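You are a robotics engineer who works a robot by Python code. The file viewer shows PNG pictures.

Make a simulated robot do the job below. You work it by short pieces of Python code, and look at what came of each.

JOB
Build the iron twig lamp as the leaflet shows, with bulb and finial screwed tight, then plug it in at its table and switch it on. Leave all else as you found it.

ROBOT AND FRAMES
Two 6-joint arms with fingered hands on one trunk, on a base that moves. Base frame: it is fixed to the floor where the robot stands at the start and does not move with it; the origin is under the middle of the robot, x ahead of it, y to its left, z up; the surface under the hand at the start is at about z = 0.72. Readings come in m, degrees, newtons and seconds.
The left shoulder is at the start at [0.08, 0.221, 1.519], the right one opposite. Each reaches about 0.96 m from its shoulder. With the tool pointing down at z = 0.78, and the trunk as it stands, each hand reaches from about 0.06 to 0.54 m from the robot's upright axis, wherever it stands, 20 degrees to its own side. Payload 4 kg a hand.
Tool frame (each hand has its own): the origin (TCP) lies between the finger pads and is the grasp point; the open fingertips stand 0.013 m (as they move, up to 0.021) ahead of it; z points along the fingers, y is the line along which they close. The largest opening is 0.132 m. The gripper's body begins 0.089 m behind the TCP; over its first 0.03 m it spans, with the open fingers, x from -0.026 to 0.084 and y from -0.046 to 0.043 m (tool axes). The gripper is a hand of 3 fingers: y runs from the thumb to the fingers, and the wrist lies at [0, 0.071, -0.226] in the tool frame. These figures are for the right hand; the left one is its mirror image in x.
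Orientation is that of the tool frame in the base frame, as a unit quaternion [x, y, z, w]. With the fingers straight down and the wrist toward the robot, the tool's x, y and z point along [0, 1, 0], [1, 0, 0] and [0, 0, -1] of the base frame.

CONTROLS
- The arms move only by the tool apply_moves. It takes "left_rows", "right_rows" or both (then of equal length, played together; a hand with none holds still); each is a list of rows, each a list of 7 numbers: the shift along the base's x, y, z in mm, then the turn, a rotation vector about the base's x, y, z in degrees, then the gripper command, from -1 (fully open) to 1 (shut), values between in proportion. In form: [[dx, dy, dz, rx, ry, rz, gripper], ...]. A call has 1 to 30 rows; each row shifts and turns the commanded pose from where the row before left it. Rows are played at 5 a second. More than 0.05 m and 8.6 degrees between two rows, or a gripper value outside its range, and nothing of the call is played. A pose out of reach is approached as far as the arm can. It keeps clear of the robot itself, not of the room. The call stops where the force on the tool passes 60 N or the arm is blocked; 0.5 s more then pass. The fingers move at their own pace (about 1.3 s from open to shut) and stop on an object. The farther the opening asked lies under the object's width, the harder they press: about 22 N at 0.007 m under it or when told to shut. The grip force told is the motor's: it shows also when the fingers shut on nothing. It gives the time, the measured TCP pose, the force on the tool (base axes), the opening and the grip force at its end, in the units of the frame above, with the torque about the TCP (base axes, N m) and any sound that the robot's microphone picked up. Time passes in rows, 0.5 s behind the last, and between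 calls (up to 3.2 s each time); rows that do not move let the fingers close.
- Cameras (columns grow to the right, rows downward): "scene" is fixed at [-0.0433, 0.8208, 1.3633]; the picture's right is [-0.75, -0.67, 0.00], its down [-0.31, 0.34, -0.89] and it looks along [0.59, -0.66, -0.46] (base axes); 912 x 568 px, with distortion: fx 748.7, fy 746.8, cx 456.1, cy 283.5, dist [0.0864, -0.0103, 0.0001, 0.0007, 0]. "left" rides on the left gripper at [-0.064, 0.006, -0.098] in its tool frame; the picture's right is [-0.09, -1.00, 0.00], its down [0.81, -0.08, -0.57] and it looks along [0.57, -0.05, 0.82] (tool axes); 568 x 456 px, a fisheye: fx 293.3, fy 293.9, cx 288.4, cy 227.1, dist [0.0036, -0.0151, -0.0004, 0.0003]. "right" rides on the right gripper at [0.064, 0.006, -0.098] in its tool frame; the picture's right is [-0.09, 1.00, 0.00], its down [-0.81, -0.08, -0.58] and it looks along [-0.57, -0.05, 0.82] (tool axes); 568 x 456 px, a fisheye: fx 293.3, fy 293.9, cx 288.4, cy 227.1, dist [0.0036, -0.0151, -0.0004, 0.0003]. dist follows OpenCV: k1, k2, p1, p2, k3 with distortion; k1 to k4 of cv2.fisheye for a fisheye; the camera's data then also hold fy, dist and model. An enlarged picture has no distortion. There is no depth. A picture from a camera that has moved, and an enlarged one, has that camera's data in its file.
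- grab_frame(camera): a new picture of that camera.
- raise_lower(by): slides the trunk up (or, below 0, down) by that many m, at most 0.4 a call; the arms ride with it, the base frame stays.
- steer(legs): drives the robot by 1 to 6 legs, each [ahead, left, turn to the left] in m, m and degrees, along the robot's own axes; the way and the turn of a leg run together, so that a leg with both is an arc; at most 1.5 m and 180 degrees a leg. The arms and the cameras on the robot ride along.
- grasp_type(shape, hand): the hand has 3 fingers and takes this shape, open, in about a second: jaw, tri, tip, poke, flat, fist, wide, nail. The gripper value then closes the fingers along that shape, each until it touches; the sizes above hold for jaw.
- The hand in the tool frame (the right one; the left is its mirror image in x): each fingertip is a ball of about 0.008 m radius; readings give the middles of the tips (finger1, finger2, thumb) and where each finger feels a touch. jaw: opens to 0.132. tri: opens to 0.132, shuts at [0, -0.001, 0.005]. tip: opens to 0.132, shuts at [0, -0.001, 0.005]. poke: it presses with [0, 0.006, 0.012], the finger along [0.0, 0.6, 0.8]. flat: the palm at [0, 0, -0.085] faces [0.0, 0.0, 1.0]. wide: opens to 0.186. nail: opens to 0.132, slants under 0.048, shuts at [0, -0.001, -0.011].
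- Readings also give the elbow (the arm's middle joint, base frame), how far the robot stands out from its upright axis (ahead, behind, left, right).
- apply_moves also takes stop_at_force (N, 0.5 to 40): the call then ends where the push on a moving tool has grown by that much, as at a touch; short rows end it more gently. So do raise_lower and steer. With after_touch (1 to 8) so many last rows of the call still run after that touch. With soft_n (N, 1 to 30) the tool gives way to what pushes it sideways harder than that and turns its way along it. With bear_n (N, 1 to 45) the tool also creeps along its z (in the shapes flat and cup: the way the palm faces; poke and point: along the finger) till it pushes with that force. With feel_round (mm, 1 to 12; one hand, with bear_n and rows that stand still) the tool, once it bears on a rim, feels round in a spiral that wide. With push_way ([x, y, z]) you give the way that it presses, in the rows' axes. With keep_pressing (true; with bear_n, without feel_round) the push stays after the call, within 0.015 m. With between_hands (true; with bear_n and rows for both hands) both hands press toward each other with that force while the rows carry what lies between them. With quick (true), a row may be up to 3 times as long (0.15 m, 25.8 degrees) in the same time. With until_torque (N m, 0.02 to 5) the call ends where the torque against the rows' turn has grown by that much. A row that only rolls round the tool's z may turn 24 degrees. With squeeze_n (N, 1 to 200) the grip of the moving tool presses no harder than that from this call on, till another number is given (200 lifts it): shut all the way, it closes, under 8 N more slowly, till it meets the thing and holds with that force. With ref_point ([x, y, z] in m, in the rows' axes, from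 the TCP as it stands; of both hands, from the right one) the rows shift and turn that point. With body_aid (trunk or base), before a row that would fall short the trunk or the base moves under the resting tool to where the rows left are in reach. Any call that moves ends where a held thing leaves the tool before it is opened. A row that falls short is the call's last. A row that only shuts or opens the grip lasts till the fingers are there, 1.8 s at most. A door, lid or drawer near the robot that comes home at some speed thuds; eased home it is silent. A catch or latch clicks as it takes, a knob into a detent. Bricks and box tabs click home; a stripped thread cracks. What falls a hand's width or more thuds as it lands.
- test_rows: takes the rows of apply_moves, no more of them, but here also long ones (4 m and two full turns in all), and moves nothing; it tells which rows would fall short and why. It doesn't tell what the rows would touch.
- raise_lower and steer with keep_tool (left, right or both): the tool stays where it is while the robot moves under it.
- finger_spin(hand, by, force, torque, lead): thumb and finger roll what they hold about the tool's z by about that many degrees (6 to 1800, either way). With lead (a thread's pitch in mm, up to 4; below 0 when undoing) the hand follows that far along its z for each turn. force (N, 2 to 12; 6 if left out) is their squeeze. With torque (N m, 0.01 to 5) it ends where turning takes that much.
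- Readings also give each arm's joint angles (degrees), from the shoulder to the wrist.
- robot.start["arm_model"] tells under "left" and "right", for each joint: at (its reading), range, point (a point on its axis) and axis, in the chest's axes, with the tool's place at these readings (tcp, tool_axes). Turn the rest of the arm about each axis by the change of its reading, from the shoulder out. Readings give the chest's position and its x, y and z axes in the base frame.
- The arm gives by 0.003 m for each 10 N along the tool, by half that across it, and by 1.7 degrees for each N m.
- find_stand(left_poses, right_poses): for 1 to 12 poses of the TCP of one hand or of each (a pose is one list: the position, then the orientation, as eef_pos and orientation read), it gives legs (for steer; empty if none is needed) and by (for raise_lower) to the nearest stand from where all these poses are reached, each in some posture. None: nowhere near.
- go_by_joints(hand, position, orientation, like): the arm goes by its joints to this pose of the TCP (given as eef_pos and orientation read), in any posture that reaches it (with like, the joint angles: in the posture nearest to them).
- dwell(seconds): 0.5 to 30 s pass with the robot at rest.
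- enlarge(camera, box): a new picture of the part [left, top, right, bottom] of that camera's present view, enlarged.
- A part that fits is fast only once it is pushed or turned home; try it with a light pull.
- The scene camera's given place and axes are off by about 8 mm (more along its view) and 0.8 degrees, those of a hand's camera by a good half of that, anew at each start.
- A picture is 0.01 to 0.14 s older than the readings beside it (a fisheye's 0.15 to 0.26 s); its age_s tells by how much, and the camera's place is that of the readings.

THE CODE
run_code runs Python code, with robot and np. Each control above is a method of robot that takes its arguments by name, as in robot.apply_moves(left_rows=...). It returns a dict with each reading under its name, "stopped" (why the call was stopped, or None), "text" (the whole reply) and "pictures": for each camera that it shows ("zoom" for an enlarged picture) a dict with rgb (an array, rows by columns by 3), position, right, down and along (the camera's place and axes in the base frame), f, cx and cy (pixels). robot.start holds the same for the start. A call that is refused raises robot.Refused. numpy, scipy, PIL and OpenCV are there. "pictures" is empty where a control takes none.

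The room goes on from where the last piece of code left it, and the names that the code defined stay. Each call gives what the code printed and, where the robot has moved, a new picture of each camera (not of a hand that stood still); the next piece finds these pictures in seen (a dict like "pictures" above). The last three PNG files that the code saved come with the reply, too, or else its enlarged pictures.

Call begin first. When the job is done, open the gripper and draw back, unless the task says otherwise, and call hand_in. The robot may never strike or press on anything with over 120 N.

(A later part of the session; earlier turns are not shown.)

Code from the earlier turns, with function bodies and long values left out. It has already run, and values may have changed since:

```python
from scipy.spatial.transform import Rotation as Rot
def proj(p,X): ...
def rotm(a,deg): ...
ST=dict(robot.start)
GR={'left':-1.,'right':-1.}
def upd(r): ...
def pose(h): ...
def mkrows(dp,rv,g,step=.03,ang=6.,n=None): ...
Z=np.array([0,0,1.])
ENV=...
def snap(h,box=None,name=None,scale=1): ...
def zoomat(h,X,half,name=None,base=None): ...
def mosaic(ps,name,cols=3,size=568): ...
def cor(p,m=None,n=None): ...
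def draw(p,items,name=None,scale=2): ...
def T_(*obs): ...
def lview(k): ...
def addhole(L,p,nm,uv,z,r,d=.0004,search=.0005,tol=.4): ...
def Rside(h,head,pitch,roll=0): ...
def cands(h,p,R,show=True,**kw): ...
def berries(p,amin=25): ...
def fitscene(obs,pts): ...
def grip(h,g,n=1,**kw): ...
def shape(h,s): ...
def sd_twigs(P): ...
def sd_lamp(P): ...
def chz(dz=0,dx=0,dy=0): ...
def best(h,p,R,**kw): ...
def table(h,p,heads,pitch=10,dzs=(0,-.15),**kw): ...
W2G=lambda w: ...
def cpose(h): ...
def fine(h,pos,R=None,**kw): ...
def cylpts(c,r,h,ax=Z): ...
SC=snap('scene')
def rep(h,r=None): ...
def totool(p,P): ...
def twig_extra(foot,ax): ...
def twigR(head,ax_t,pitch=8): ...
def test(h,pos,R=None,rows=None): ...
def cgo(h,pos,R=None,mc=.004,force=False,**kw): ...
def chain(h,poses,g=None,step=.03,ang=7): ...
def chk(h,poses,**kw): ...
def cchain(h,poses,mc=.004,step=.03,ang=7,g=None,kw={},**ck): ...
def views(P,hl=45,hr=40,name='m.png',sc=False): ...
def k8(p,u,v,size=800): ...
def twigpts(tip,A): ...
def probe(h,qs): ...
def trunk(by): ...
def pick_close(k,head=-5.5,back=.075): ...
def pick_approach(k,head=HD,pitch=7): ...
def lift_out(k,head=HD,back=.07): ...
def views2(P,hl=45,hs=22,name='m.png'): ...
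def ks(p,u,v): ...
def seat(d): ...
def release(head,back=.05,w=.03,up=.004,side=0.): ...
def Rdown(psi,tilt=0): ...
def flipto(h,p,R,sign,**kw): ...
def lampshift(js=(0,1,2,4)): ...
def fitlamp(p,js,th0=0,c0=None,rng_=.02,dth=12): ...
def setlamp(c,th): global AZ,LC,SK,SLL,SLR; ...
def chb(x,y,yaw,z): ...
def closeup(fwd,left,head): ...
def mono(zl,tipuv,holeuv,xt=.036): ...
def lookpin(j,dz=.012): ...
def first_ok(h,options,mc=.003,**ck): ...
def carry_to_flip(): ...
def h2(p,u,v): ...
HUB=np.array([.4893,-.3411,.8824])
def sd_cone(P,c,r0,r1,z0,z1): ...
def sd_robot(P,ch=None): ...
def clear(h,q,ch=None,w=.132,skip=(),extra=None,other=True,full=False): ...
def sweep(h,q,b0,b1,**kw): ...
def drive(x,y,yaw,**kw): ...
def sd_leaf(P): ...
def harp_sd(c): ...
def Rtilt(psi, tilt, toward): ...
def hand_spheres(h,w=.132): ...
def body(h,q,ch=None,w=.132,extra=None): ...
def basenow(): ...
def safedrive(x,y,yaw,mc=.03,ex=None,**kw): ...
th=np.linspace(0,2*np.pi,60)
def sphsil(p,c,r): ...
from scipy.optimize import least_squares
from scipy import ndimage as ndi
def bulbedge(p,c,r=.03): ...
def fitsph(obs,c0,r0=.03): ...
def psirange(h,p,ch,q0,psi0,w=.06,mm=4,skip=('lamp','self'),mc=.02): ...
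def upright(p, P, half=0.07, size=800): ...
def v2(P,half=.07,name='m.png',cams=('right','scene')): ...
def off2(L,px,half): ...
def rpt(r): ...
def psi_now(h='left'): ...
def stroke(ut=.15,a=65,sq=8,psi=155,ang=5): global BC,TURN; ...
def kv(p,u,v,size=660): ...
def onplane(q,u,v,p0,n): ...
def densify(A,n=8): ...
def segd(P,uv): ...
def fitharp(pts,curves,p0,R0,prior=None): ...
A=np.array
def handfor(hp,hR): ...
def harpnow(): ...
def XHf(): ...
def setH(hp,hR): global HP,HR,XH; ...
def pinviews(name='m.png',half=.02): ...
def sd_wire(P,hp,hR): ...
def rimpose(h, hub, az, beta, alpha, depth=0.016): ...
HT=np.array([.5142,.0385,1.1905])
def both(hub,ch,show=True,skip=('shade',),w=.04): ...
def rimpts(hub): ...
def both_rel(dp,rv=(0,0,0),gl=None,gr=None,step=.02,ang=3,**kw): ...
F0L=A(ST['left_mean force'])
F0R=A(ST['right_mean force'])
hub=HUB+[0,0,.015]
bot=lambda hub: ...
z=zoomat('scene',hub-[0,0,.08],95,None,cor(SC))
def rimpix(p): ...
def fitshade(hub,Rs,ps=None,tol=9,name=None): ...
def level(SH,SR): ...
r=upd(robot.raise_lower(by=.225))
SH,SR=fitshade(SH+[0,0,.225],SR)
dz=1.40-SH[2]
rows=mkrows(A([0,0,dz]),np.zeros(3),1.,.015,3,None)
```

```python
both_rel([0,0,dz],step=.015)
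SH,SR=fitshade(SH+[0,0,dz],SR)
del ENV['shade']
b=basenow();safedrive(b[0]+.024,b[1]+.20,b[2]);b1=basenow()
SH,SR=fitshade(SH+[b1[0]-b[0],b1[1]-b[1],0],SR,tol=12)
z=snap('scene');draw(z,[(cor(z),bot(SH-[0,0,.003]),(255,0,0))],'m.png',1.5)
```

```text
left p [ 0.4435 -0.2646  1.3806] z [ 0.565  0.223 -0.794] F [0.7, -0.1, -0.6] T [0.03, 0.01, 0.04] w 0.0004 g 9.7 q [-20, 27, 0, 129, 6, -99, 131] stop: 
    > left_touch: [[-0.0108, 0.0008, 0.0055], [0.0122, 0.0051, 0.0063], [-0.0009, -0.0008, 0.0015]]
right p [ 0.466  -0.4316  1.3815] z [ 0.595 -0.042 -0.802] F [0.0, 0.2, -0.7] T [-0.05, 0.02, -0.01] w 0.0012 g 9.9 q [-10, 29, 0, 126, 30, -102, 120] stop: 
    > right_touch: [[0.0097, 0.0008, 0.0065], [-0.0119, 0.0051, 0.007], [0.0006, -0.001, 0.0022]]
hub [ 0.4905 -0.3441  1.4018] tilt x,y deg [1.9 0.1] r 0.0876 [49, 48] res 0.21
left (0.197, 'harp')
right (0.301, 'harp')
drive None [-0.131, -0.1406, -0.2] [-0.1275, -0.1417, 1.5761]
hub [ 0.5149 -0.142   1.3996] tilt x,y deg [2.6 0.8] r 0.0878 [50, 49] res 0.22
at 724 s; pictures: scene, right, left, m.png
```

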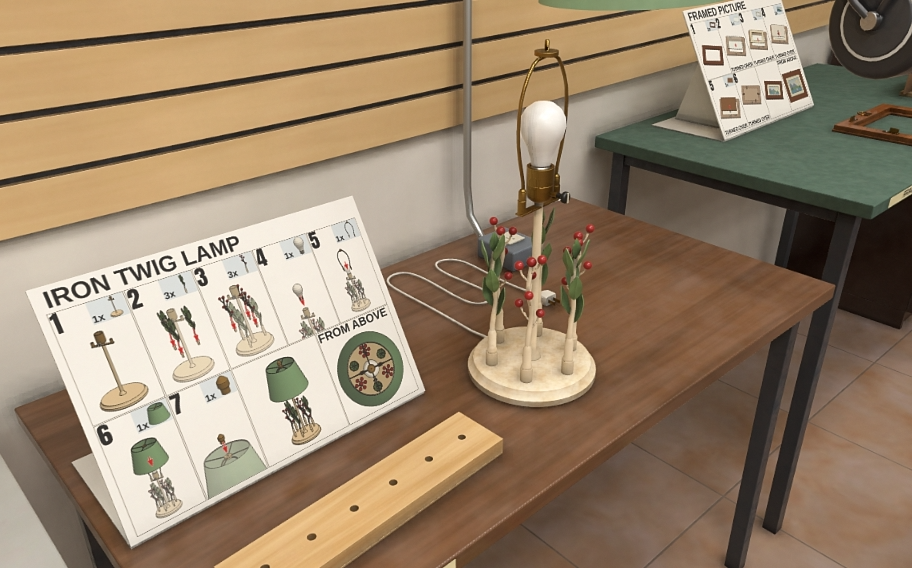

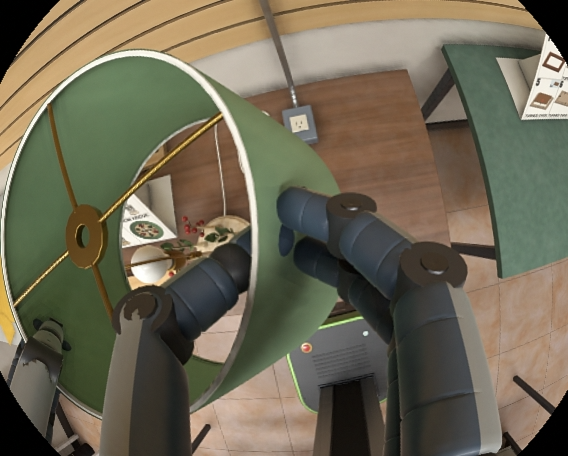

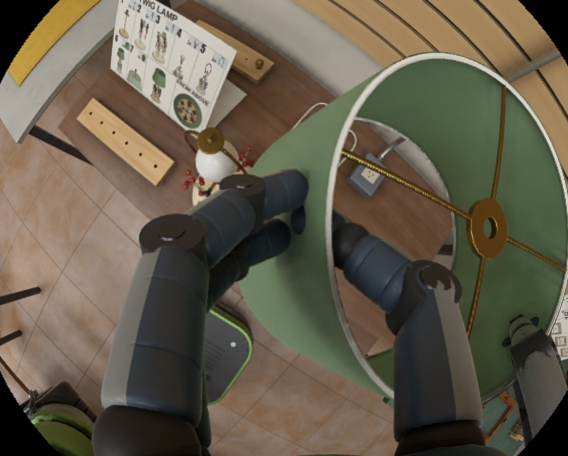

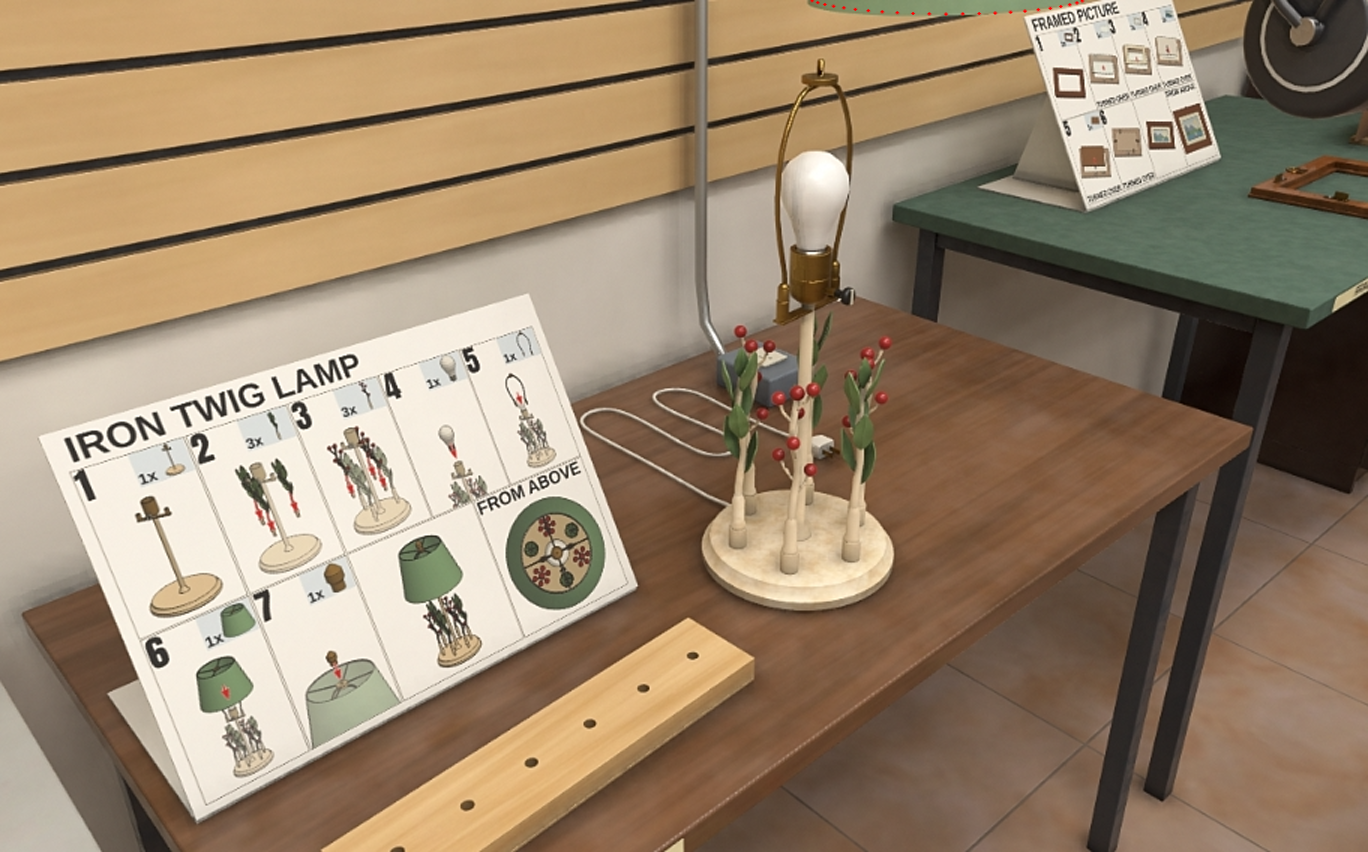

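```python
b=basenow();safedrive(b[0]+HT[0]-SH[0],b[1]+HT[1]-SH[1],b[2]);b1=basenow()
SH,SR=fitshade(SH+[b1[0]-b[0],b1[1]-b[1],0],SR,tol=12)
assert np.linalg.norm((SH-HT)[:2])<.02
both_rel([HT[0]-SH[0],HT[1]-SH[1],-.1],step=.012,stop_at_force=4);SH=np.r_[HT[:2],SH[2]-.1]
SH,SR=fitshade(SH,SR)
SR=level(SH,SR);SH,SR=fitshade(SH,SR,name='m.png')
```

```text
left (0.171, 'harp')
right (0.188, 'harp')
drive None [-0.1333, 0.0385, 0.1] [-0.1294, 0.0452, 1.5759]
hub [0.5132 0.044  1.4012] tilt x,y deg [2.8 0.7] r 0.0873 [50, 51] res 0.22
left p [0.4652 0.116  1.2808] z [ 0.565  0.223 -0.794] F [0.7, -0.4, -1.2] T [0.02, 0.03, 0.04] w 0.0 g 10.1 q [-21, 14, 0, 125, 6, -82, 130] stop: 
    > left_touch: [[-0.0109, 0.0025, 0.0049], [0.011, 0.0075, 0.0067], [-0.0018, 0.0013, 0.0012]]
right p [ 0.488  -0.0512  1.2814] z [ 0.596 -0.038 -0.802] F [0.7, -0.4, -1.1] T [-0.04, 0.0, 0.01] w 0.0014 g 9.7 q [-10, 16, 0, 123, 30, -88, 112] stop: 
    > right_touch: [[0.0107, 0.0034, 0.0057], [-0.0115, 0.007, 0.0056], [0.0013, -0.0001, 0.0008]]
hub [0.5141 0.0369 1.2994] tilt x,y deg [2.6 0.9] r 0.0883 [50, 46] res 0.14
left p [0.4666 0.1166 1.2795] z [ 0.6    0.239 -0.763] F [0.7, 0.2, 0.0] T [0.01, 0.07, 0.05] w 0.0 g 9.9 q [-22, 12, 0, 126, 4, -79, 129] stop: 
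    > left_touch: [[-0.0094, 0.001, 0.0057], [0.013, 0.006, 0.0072], [-0.0006, 0.0003, 0.0016]]
right p [ 0.4883 -0.0527  1.2789] z [ 0.627 -0.028 -0.778] F [0.2, 0.5, -0.3] T [0.0, 0.0, -0.03] w 0.0014 g 10.4 q [-10, 14, 0, 123, 30, -85, 110] stop: 
    > right_touch: [[0.0105, 0.0012, 0.0051], [-0.0124, 0.0061, 0.0076], [0.0008, 0.0002, 0.0006]]
hub [0.5146 0.0368 1.299 ] tilt x,y deg [-0.1 -0.7] r 0.0874 [52, 56] res 0.25
at 732 s; pictures: scene, right, left, m.png
```

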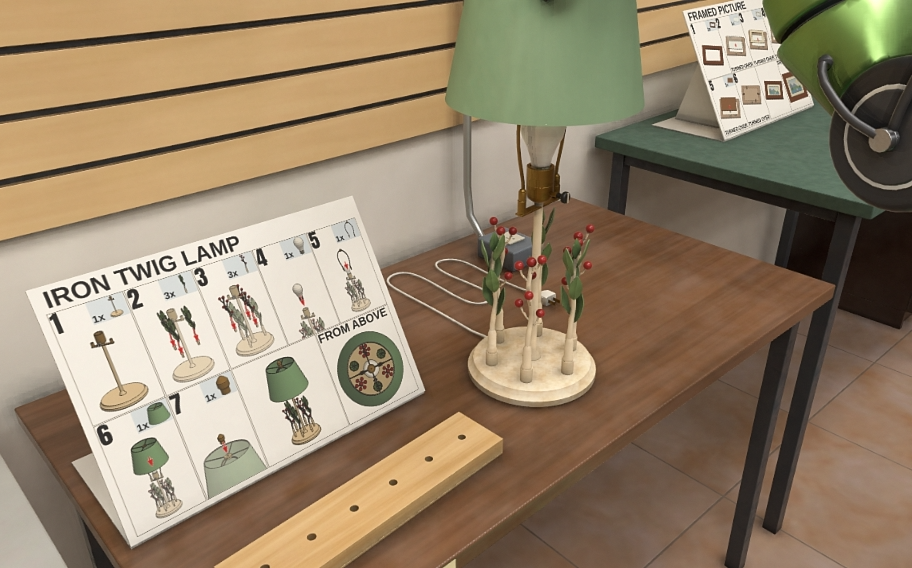

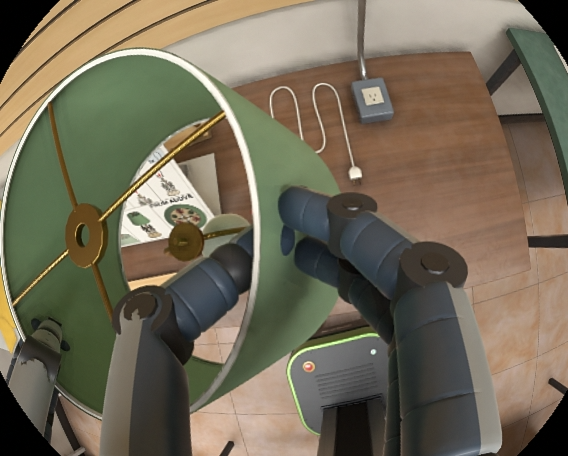

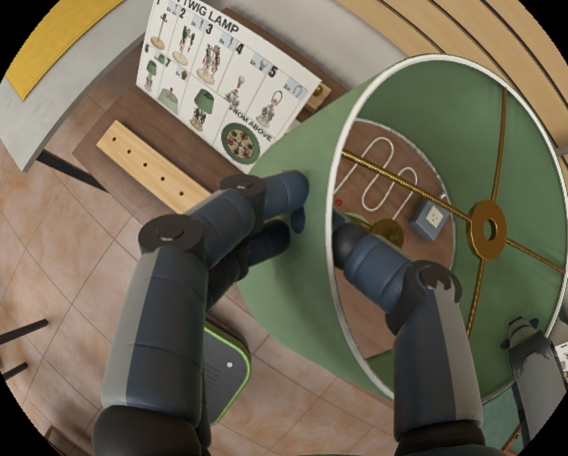

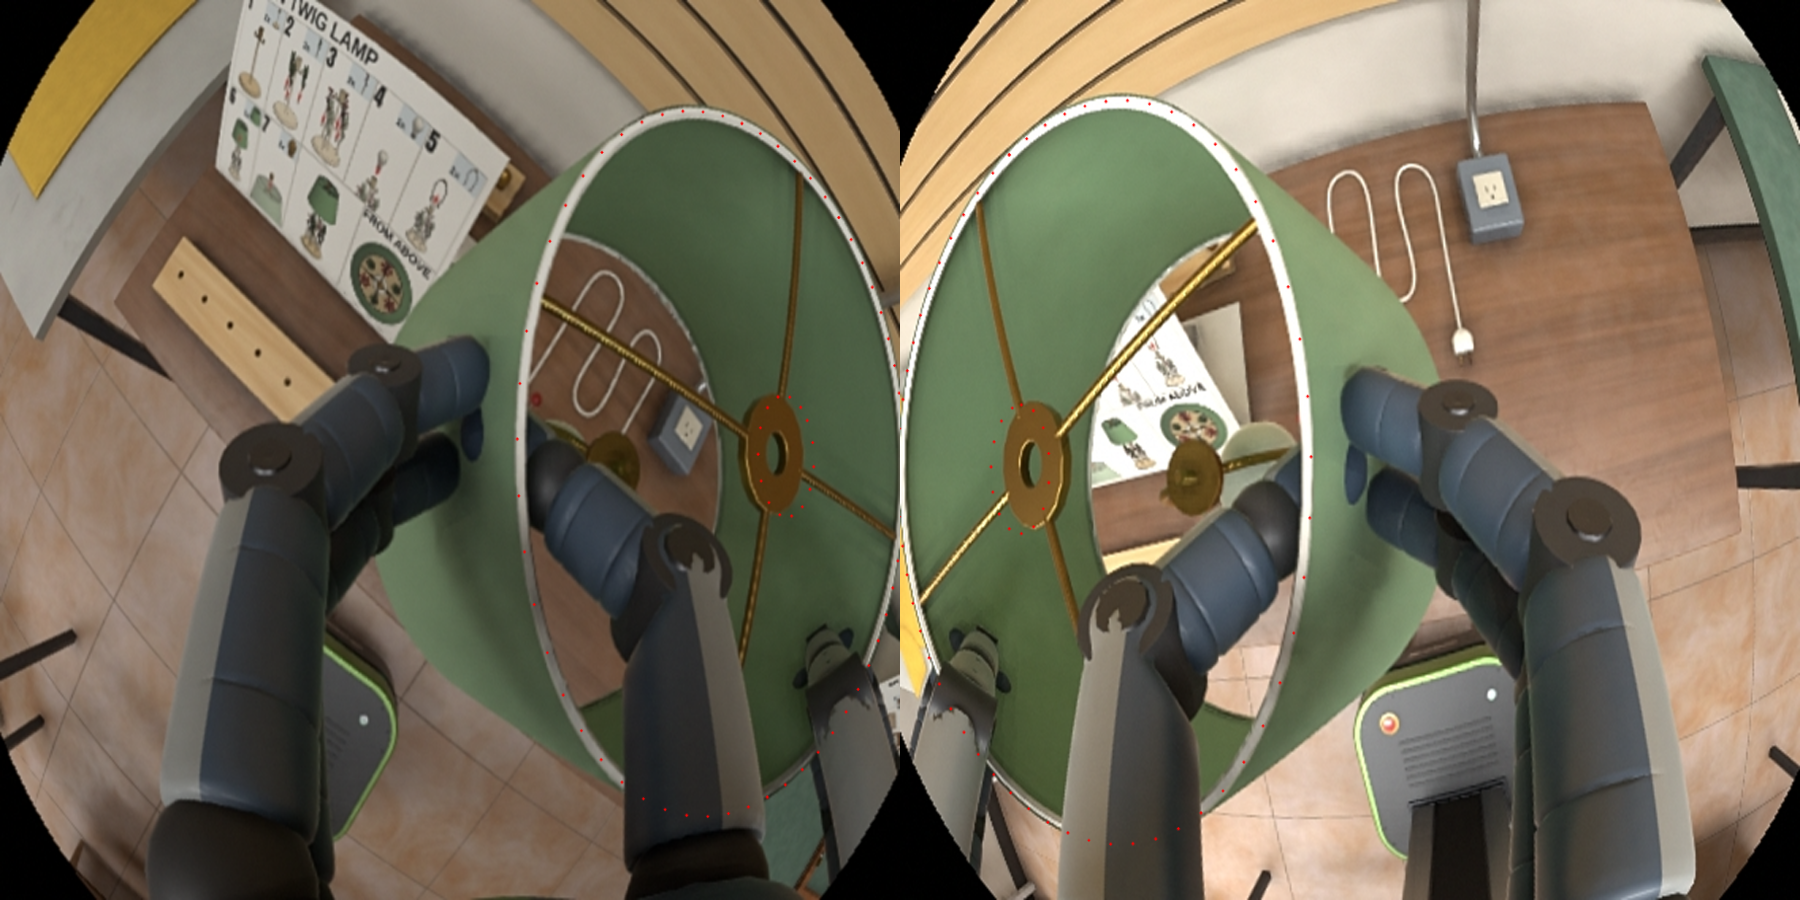

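```python
both_rel([0,0,0],[0,0,-14],ang=1.5,ref_point=[float(x) for x in SH-pose('right')[0]])
SH,SR=fitshade(SH,SR)
both_rel([HT[0]-SH[0],HT[1]-SH[1],1.228-SH[2]],step=.008,stop_at_force=3);SH=np.r_[HT[:2],1.228]
SH,SR=fitshade(SH,SR)
C1,C2=v2(HT+[0,0,.018],.028,cams=('left','right'))
```

```text
left p [0.4867 0.1258 1.2805] z [ 0.64   0.085 -0.763] F [0.0, 0.1, -1.2] T [0.02, 0.04, 0.03] w 0.0 g 9.9 q [-13, 14, 0, 124, 23, -82, 114] stop: 
    > left_touch: [[-0.0113, 0.0033, 0.006], [0.0109, 0.0071, 0.0059], [0.0, 0.0008, 0.0009]]
right p [ 0.4675 -0.043   1.2782] z [ 0.61  -0.172 -0.774] F [0.5, 0.7, -0.6] T [-0.01, 0.0, -0.03] w 0.0014 g 9.8 q [-18, 12, 0, 127, 12, -80, 124] stop: 
    > right_touch: [[0.0101, 0.0022, 0.0056], [-0.0119, 0.007, 0.0063], [0.0013, 0.001, 0.0001]]
hub [0.5147 0.0368 1.2982] tilt x,y deg [-0.2 -0.4] r 0.0888 [53, 61] res 0.27
left p [0.4849 0.1273 1.21  ] z [ 0.639  0.082 -0.764] F [-0.6, -0.5, -0.9] T [0.03, 0.03, 0.0] w 0.0 g 10.1 q [-13, 7, 0, 118, 25, -71, 108] stop: 
    > left_touch: [[-0.0103, 0.0017, 0.0057], [0.0115, 0.006, 0.006], [-0.0013, 0.0002, 0.0023]]
right p [ 0.4671 -0.0403  1.2083] z [ 0.607 -0.175 -0.775] F [0.2, 0.4, -1.2] T [-0.06, 0.04, -0.01] w 0.0014 g 10.4 q [-18, 5, 0, 121, 12, -68, 122] stop: 
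    > right_touch: [[0.011, 0.0019, 0.005], [-0.0123, 0.0053, 0.0061], [0.0011, -0.0009, 0.0007]]
hub [0.5129 0.0393 1.2275] tilt x,y deg [ 0.3 -0.2] r 0.0882 [52, 61] res 0.17
at 738 s; pictures: scene, right, left, m.png
```

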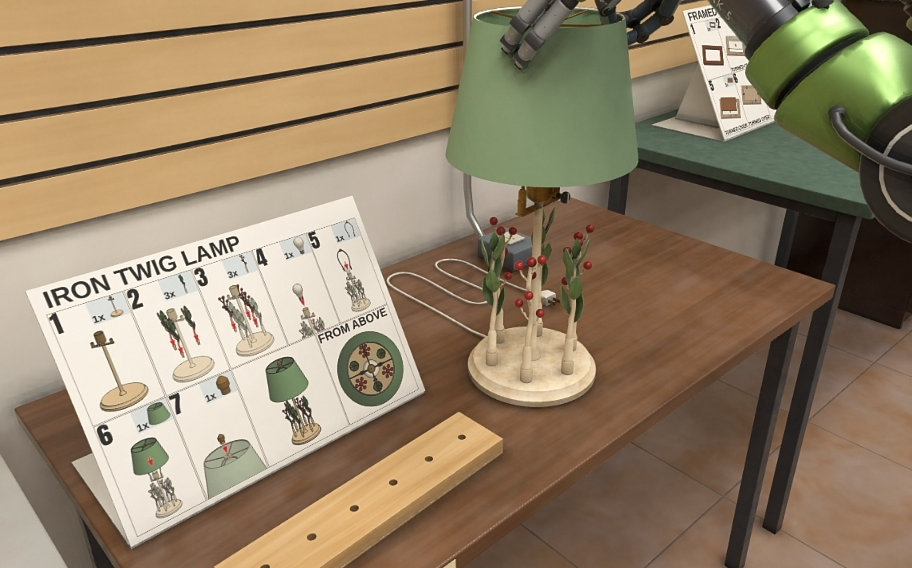

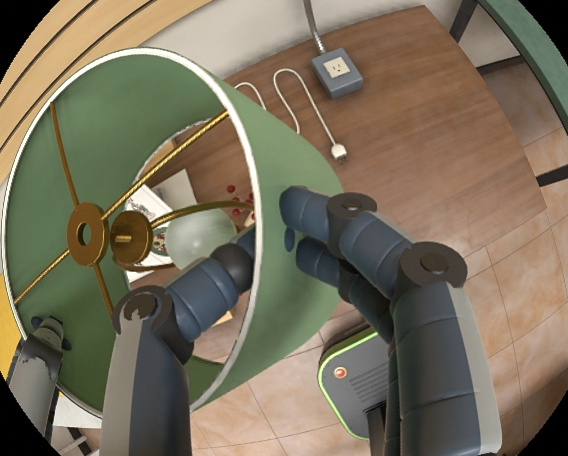

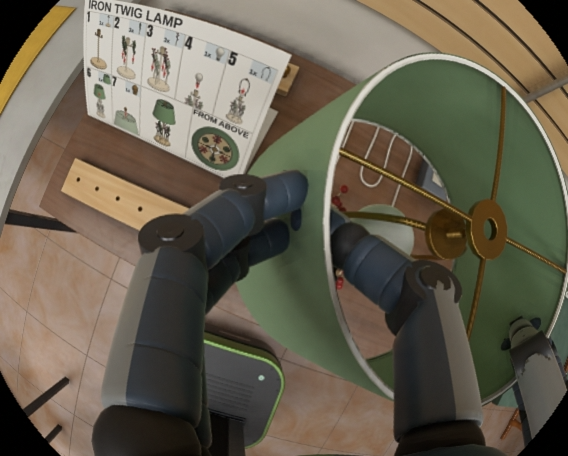

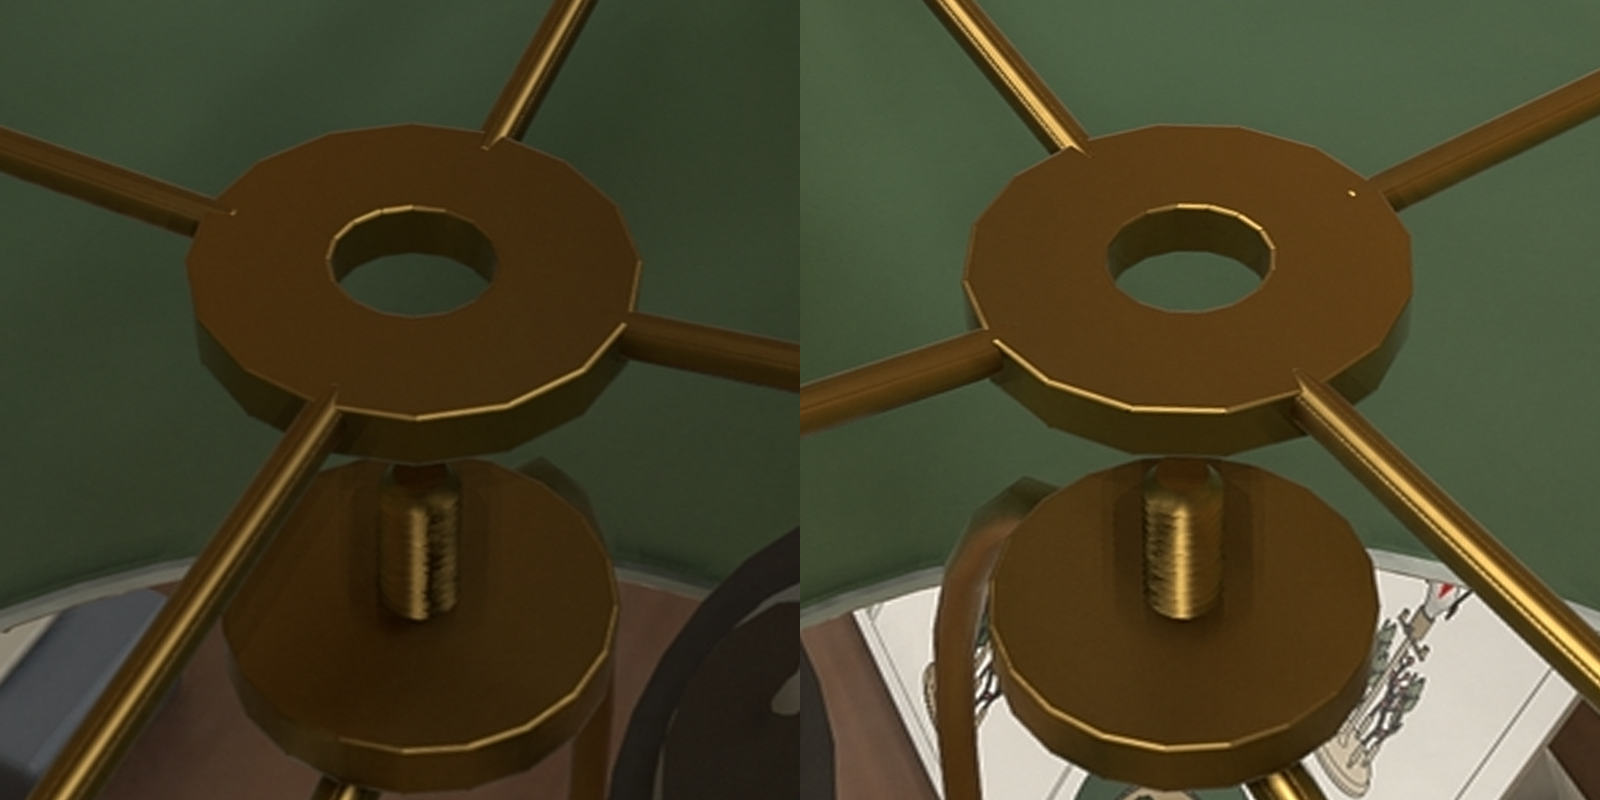

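```python
hc,e1=T_(kv(C1,413,261,800),kv(C2,391,258,800));sc_,e2=T_(kv(C1,420,470,800),kv(C2,383,470,800));dc,e3=T_(kv(C1,421,594,800),kv(C2,383,594,800))
print(hc,e1,sc_,e2,dc,e3)
d=sc_-hc
both_rel([d[0],d[1],-.017],step=.004,stop_at_force=3)
C1,C2=v2(HT+[0,0,.012],.028,cams=('left','right'))
```

```text
[0.5134 0.0384 1.2216] [0.1, 0.1] [0.5127 0.0385 1.2022] [0.1, 0.1] [0.5126 0.0385 1.1889] [0.2, 0.2]
left p [0.4843 0.1278 1.192 ] z [ 0.639  0.082 -0.764] F [0.1, -0.4, -0.9] T [0.01, 0.01, 0.05] w 0.0 g 9.4 q [-13, 6, 0, 117, 25, -69, 107] stop: 
    > left_touch: [[-0.0116, 0.001, 0.0047], [0.0122, 0.0074, 0.0067], [-0.0008, 0.0003, 0.0019]]
right p [ 0.4669 -0.04    1.1911] z [ 0.607 -0.175 -0.775] F [-0.5, 0.5, -1.3] T [-0.01, 0.02, -0.05] w 0.0014 g 10.1 q [-18, 4, 0, 119, 12, -65, 122] stop: 
    > right_touch: [[0.0108, 0.0017, 0.0046], [-0.0119, 0.0064, 0.0063], [0.0015, 0.0004, 0.001]]
at 740 s; pictures: scene, right, left, m.png
```

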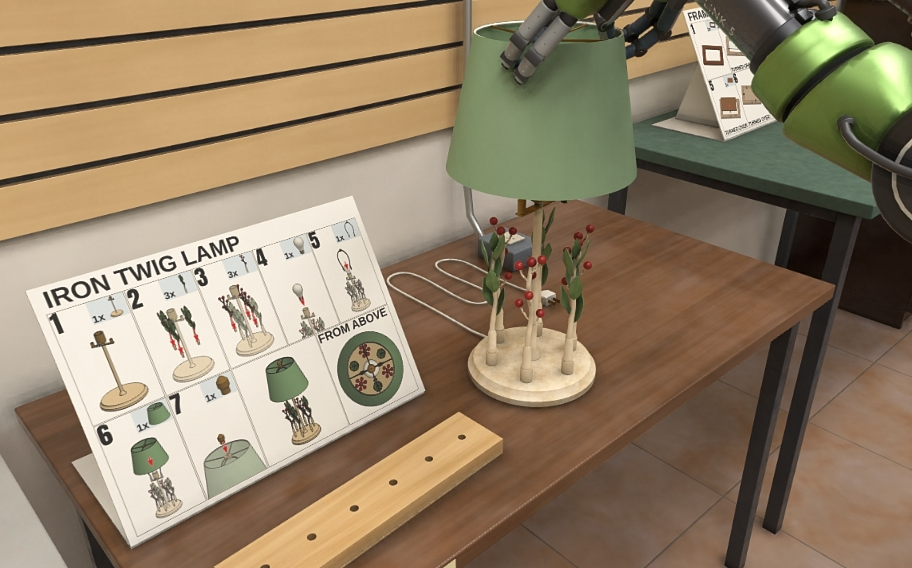

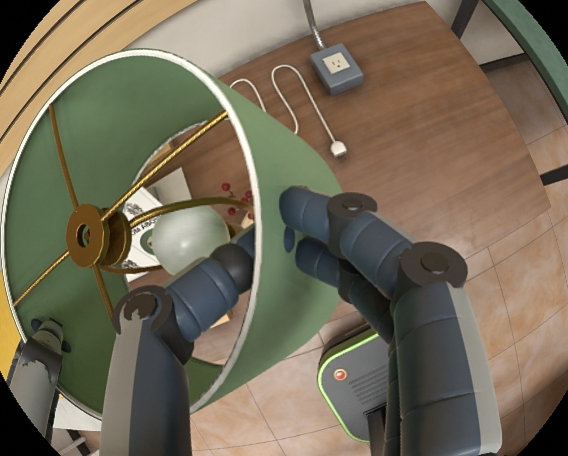

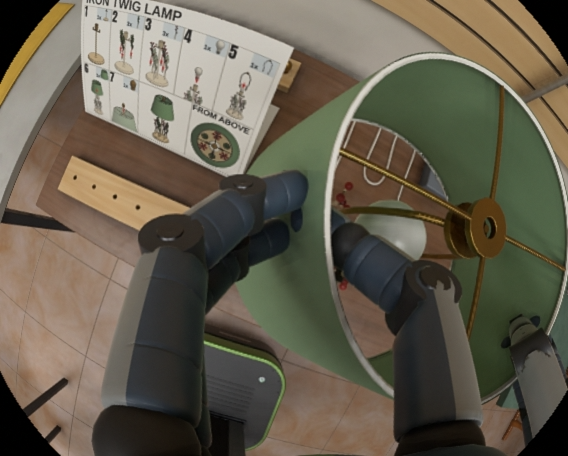

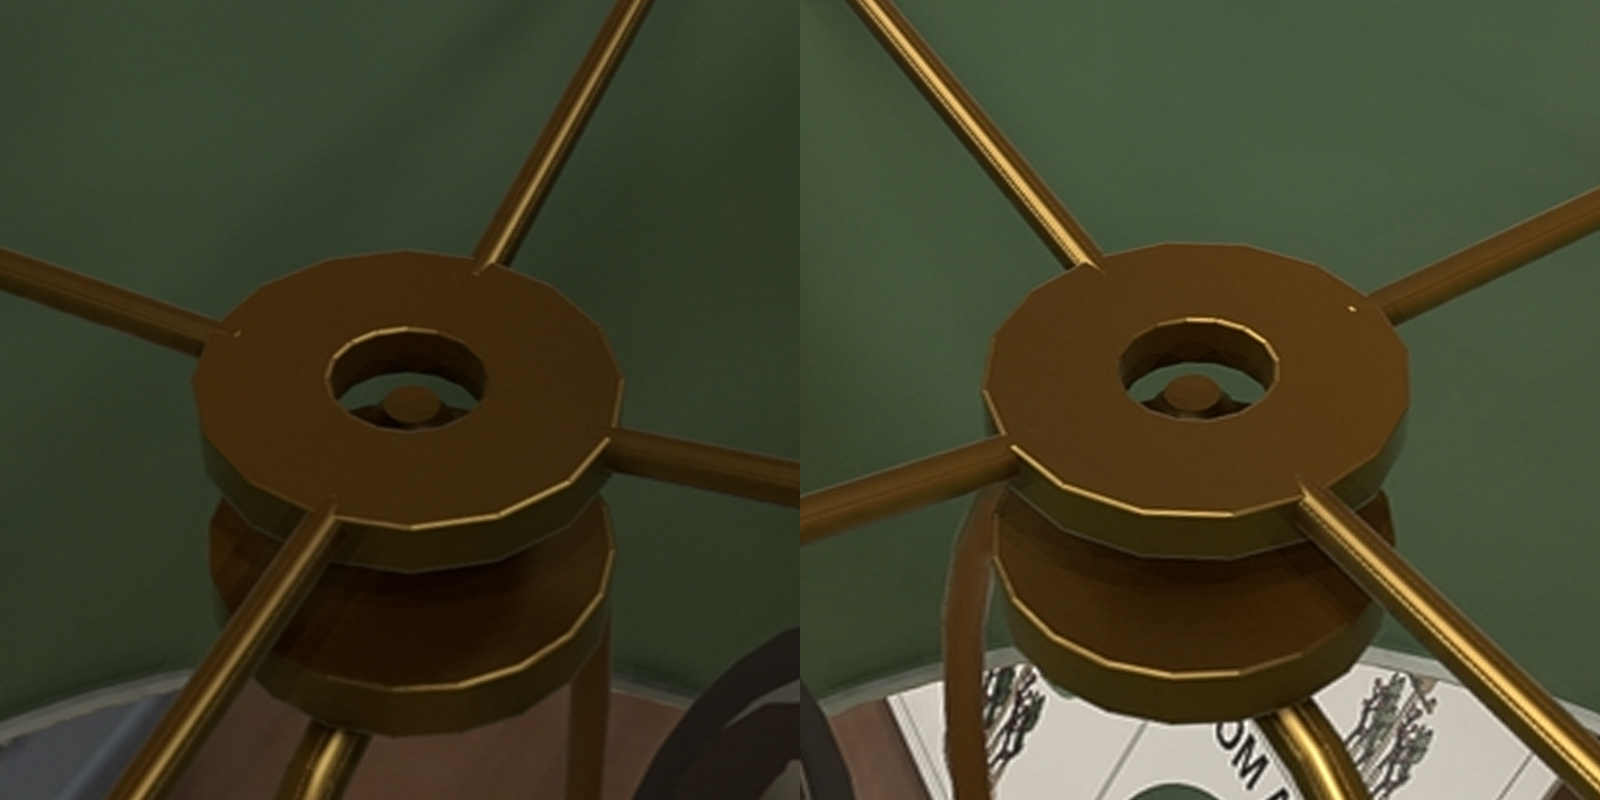

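```python
r=both_rel([-.0004,0,-.0115],step=.0015,stop_at_force=2.5);rpt(r)
r=upd(robot.dwell(seconds=.8));print(A(ST['left_mean force'])-F0L,A(ST['right_mean force'])-F0R)
SH,SR=fitshade(SH-[0,0,.028],SR)
C1,C2=v2(HT+[0,0,.006],.028,cams=('left','right'))
```

```text
left p [0.4839 0.1262 1.181 ] z [ 0.641  0.082 -0.763] F [0.1, -0.5, -0.2] T [0.02, 0.0, 0.05] w 0.0 g 10.3 q [-13, 5, 0, 116, 25, -67, 106] stop: 
    > left_touch: [[-0.0111, 0.002, 0.0057], [0.0117, 0.0061, 0.0042], [-0.0009, -0.0005, 0.0021]]
right p [ 0.4651 -0.0411  1.1798] z [ 0.607 -0.175 -0.775] F [-0.8, 0.3, -0.5] T [-0.02, -0.03, -0.03] w 0.0015 g 9.7 q [-18, 3, 0, 118, 13, -63, 121] stop: 
    > right_touch: [[0.0103, 0.0031, 0.0059], [-0.0118, 0.0061, 0.0065], [0.0004, 0.0003, 0.0014]]
   >> left joints allow a turn about the tool's z of: [70.0, -50.0]
   >> right joints allow a turn about the tool's z of: [30.0, -70.0]
[ 0.04 -0.56  0.78] [ 0.14 -0.03  0.2 ]
hub [0.5122 0.0398 1.1998] tilt x,y deg [-0.1  0.1] r 0.0878 [52, 58] res 0.21
at 743 s; pictures: scene, right, left, m.png
```

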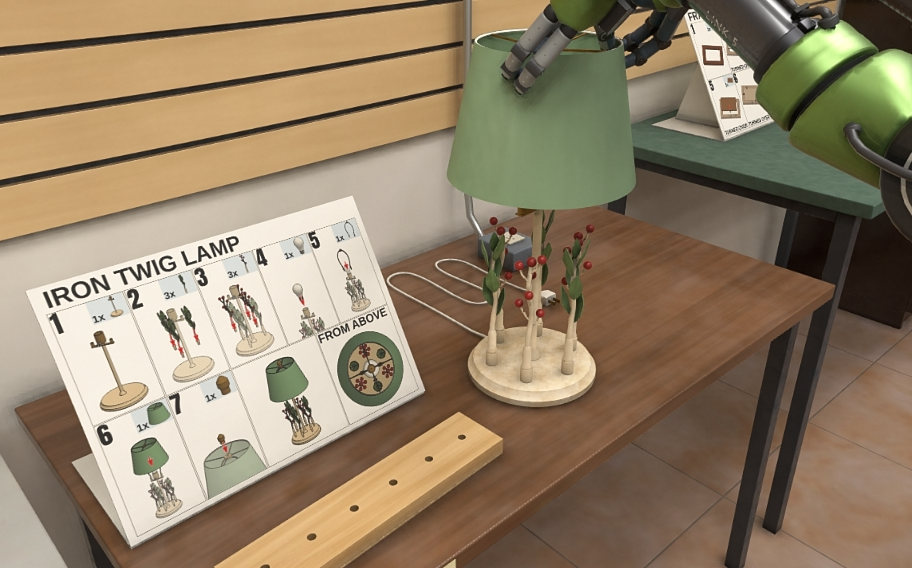

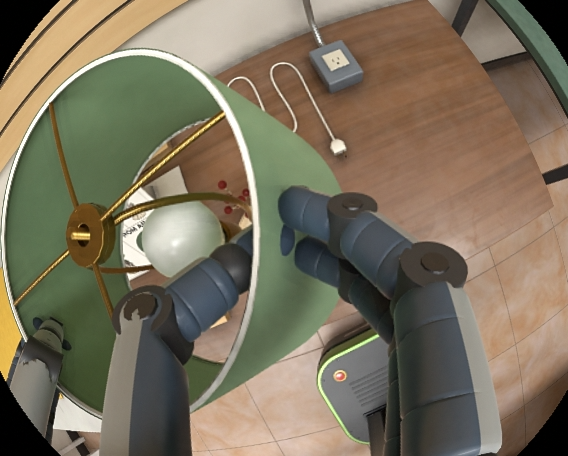

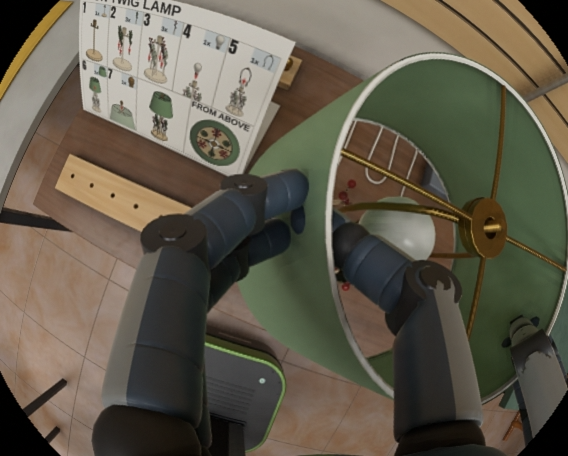

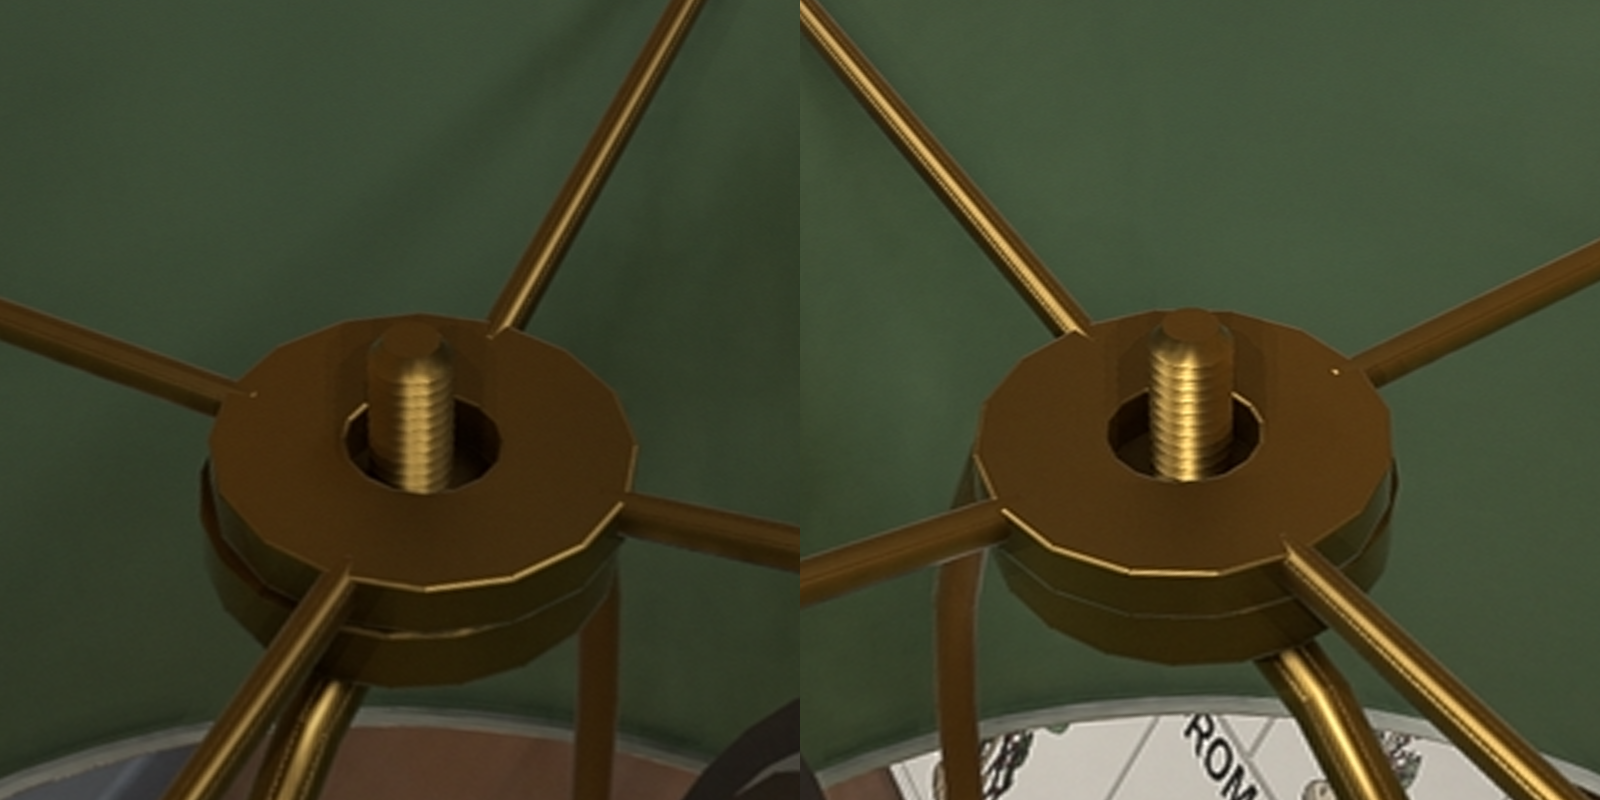

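```python
both_rel([.0006,0,0],step=.001)
rows=[[0,0,0,0,0,0,W2G(w)] for w in(.008,.014,.022,.034,.034)]
r=upd(robot.apply_moves(left_rows=rows,right_rows=rows));GR['left']=GR['right']=W2G(.034);rep('left');rep('right')
SH,SR=fitshade(SH,SR)
upd(robot.dwell(seconds=1.5));SH,SR=fitshade(SH,SR)
C1,C2=v2(HT+[0,0,.006],.028,cams=('left','right'))
```

```text
left p [0.4838 0.1262 1.1809] z [ 0.641  0.082 -0.763] F [0.4, 0.9, -0.6] T [0.02, -0.01, 0.03] w 0.0 g 9.9 q [-13, 5, 0, 116, 25, -67, 106] stop: 
    > left_touch: [[-0.0102, 0.0025, 0.0062], [0.0116, 0.006, 0.0063], [-0.0009, 0.0007, 0.0013]]
right p [ 0.4652 -0.0412  1.1797] z [ 0.607 -0.175 -0.775] F [0.2, 0.5, 0.1] T [-0.04, 0.02, 0.0] w 0.0015 g 10.3 q [-18, 3, 0, 118, 13, -63, 121] stop: 
    > right_touch: [[0.01, 0.0031, 0.0046], [-0.0117, 0.0068, 0.0064], [0.0009, -0.0005, 0.001]]
left p [0.4855 0.1268 1.1801] z [ 0.641  0.082 -0.763] F [0.1, -0.4, 0.8] T [0.0, 0.04, 0.02] w 0.0329 g 0.1 q [-13, 5, 0, 116, 25, -67, 106] stop: 
right p [ 0.4655 -0.0416  1.1799] z [ 0.608 -0.173 -0.775] F [-0.2, -0.6, 0.3] T [-0.02, 0.0, -0.02] w 0.0344 g 0.0 q [-18, 3, 0, 118, 13, -63, 121] stop: 
hub [0.5138 0.0379 1.1994] tilt x,y deg [0.5 0.4] r 0.0895 [55, 60] res 0.24
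hub [0.5138 0.0379 1.1995] tilt x,y deg [0.5 0.4] r 0.0895 [54, 59] res 0.25
at 747 s; pictures: scene, right, left, m.png
```

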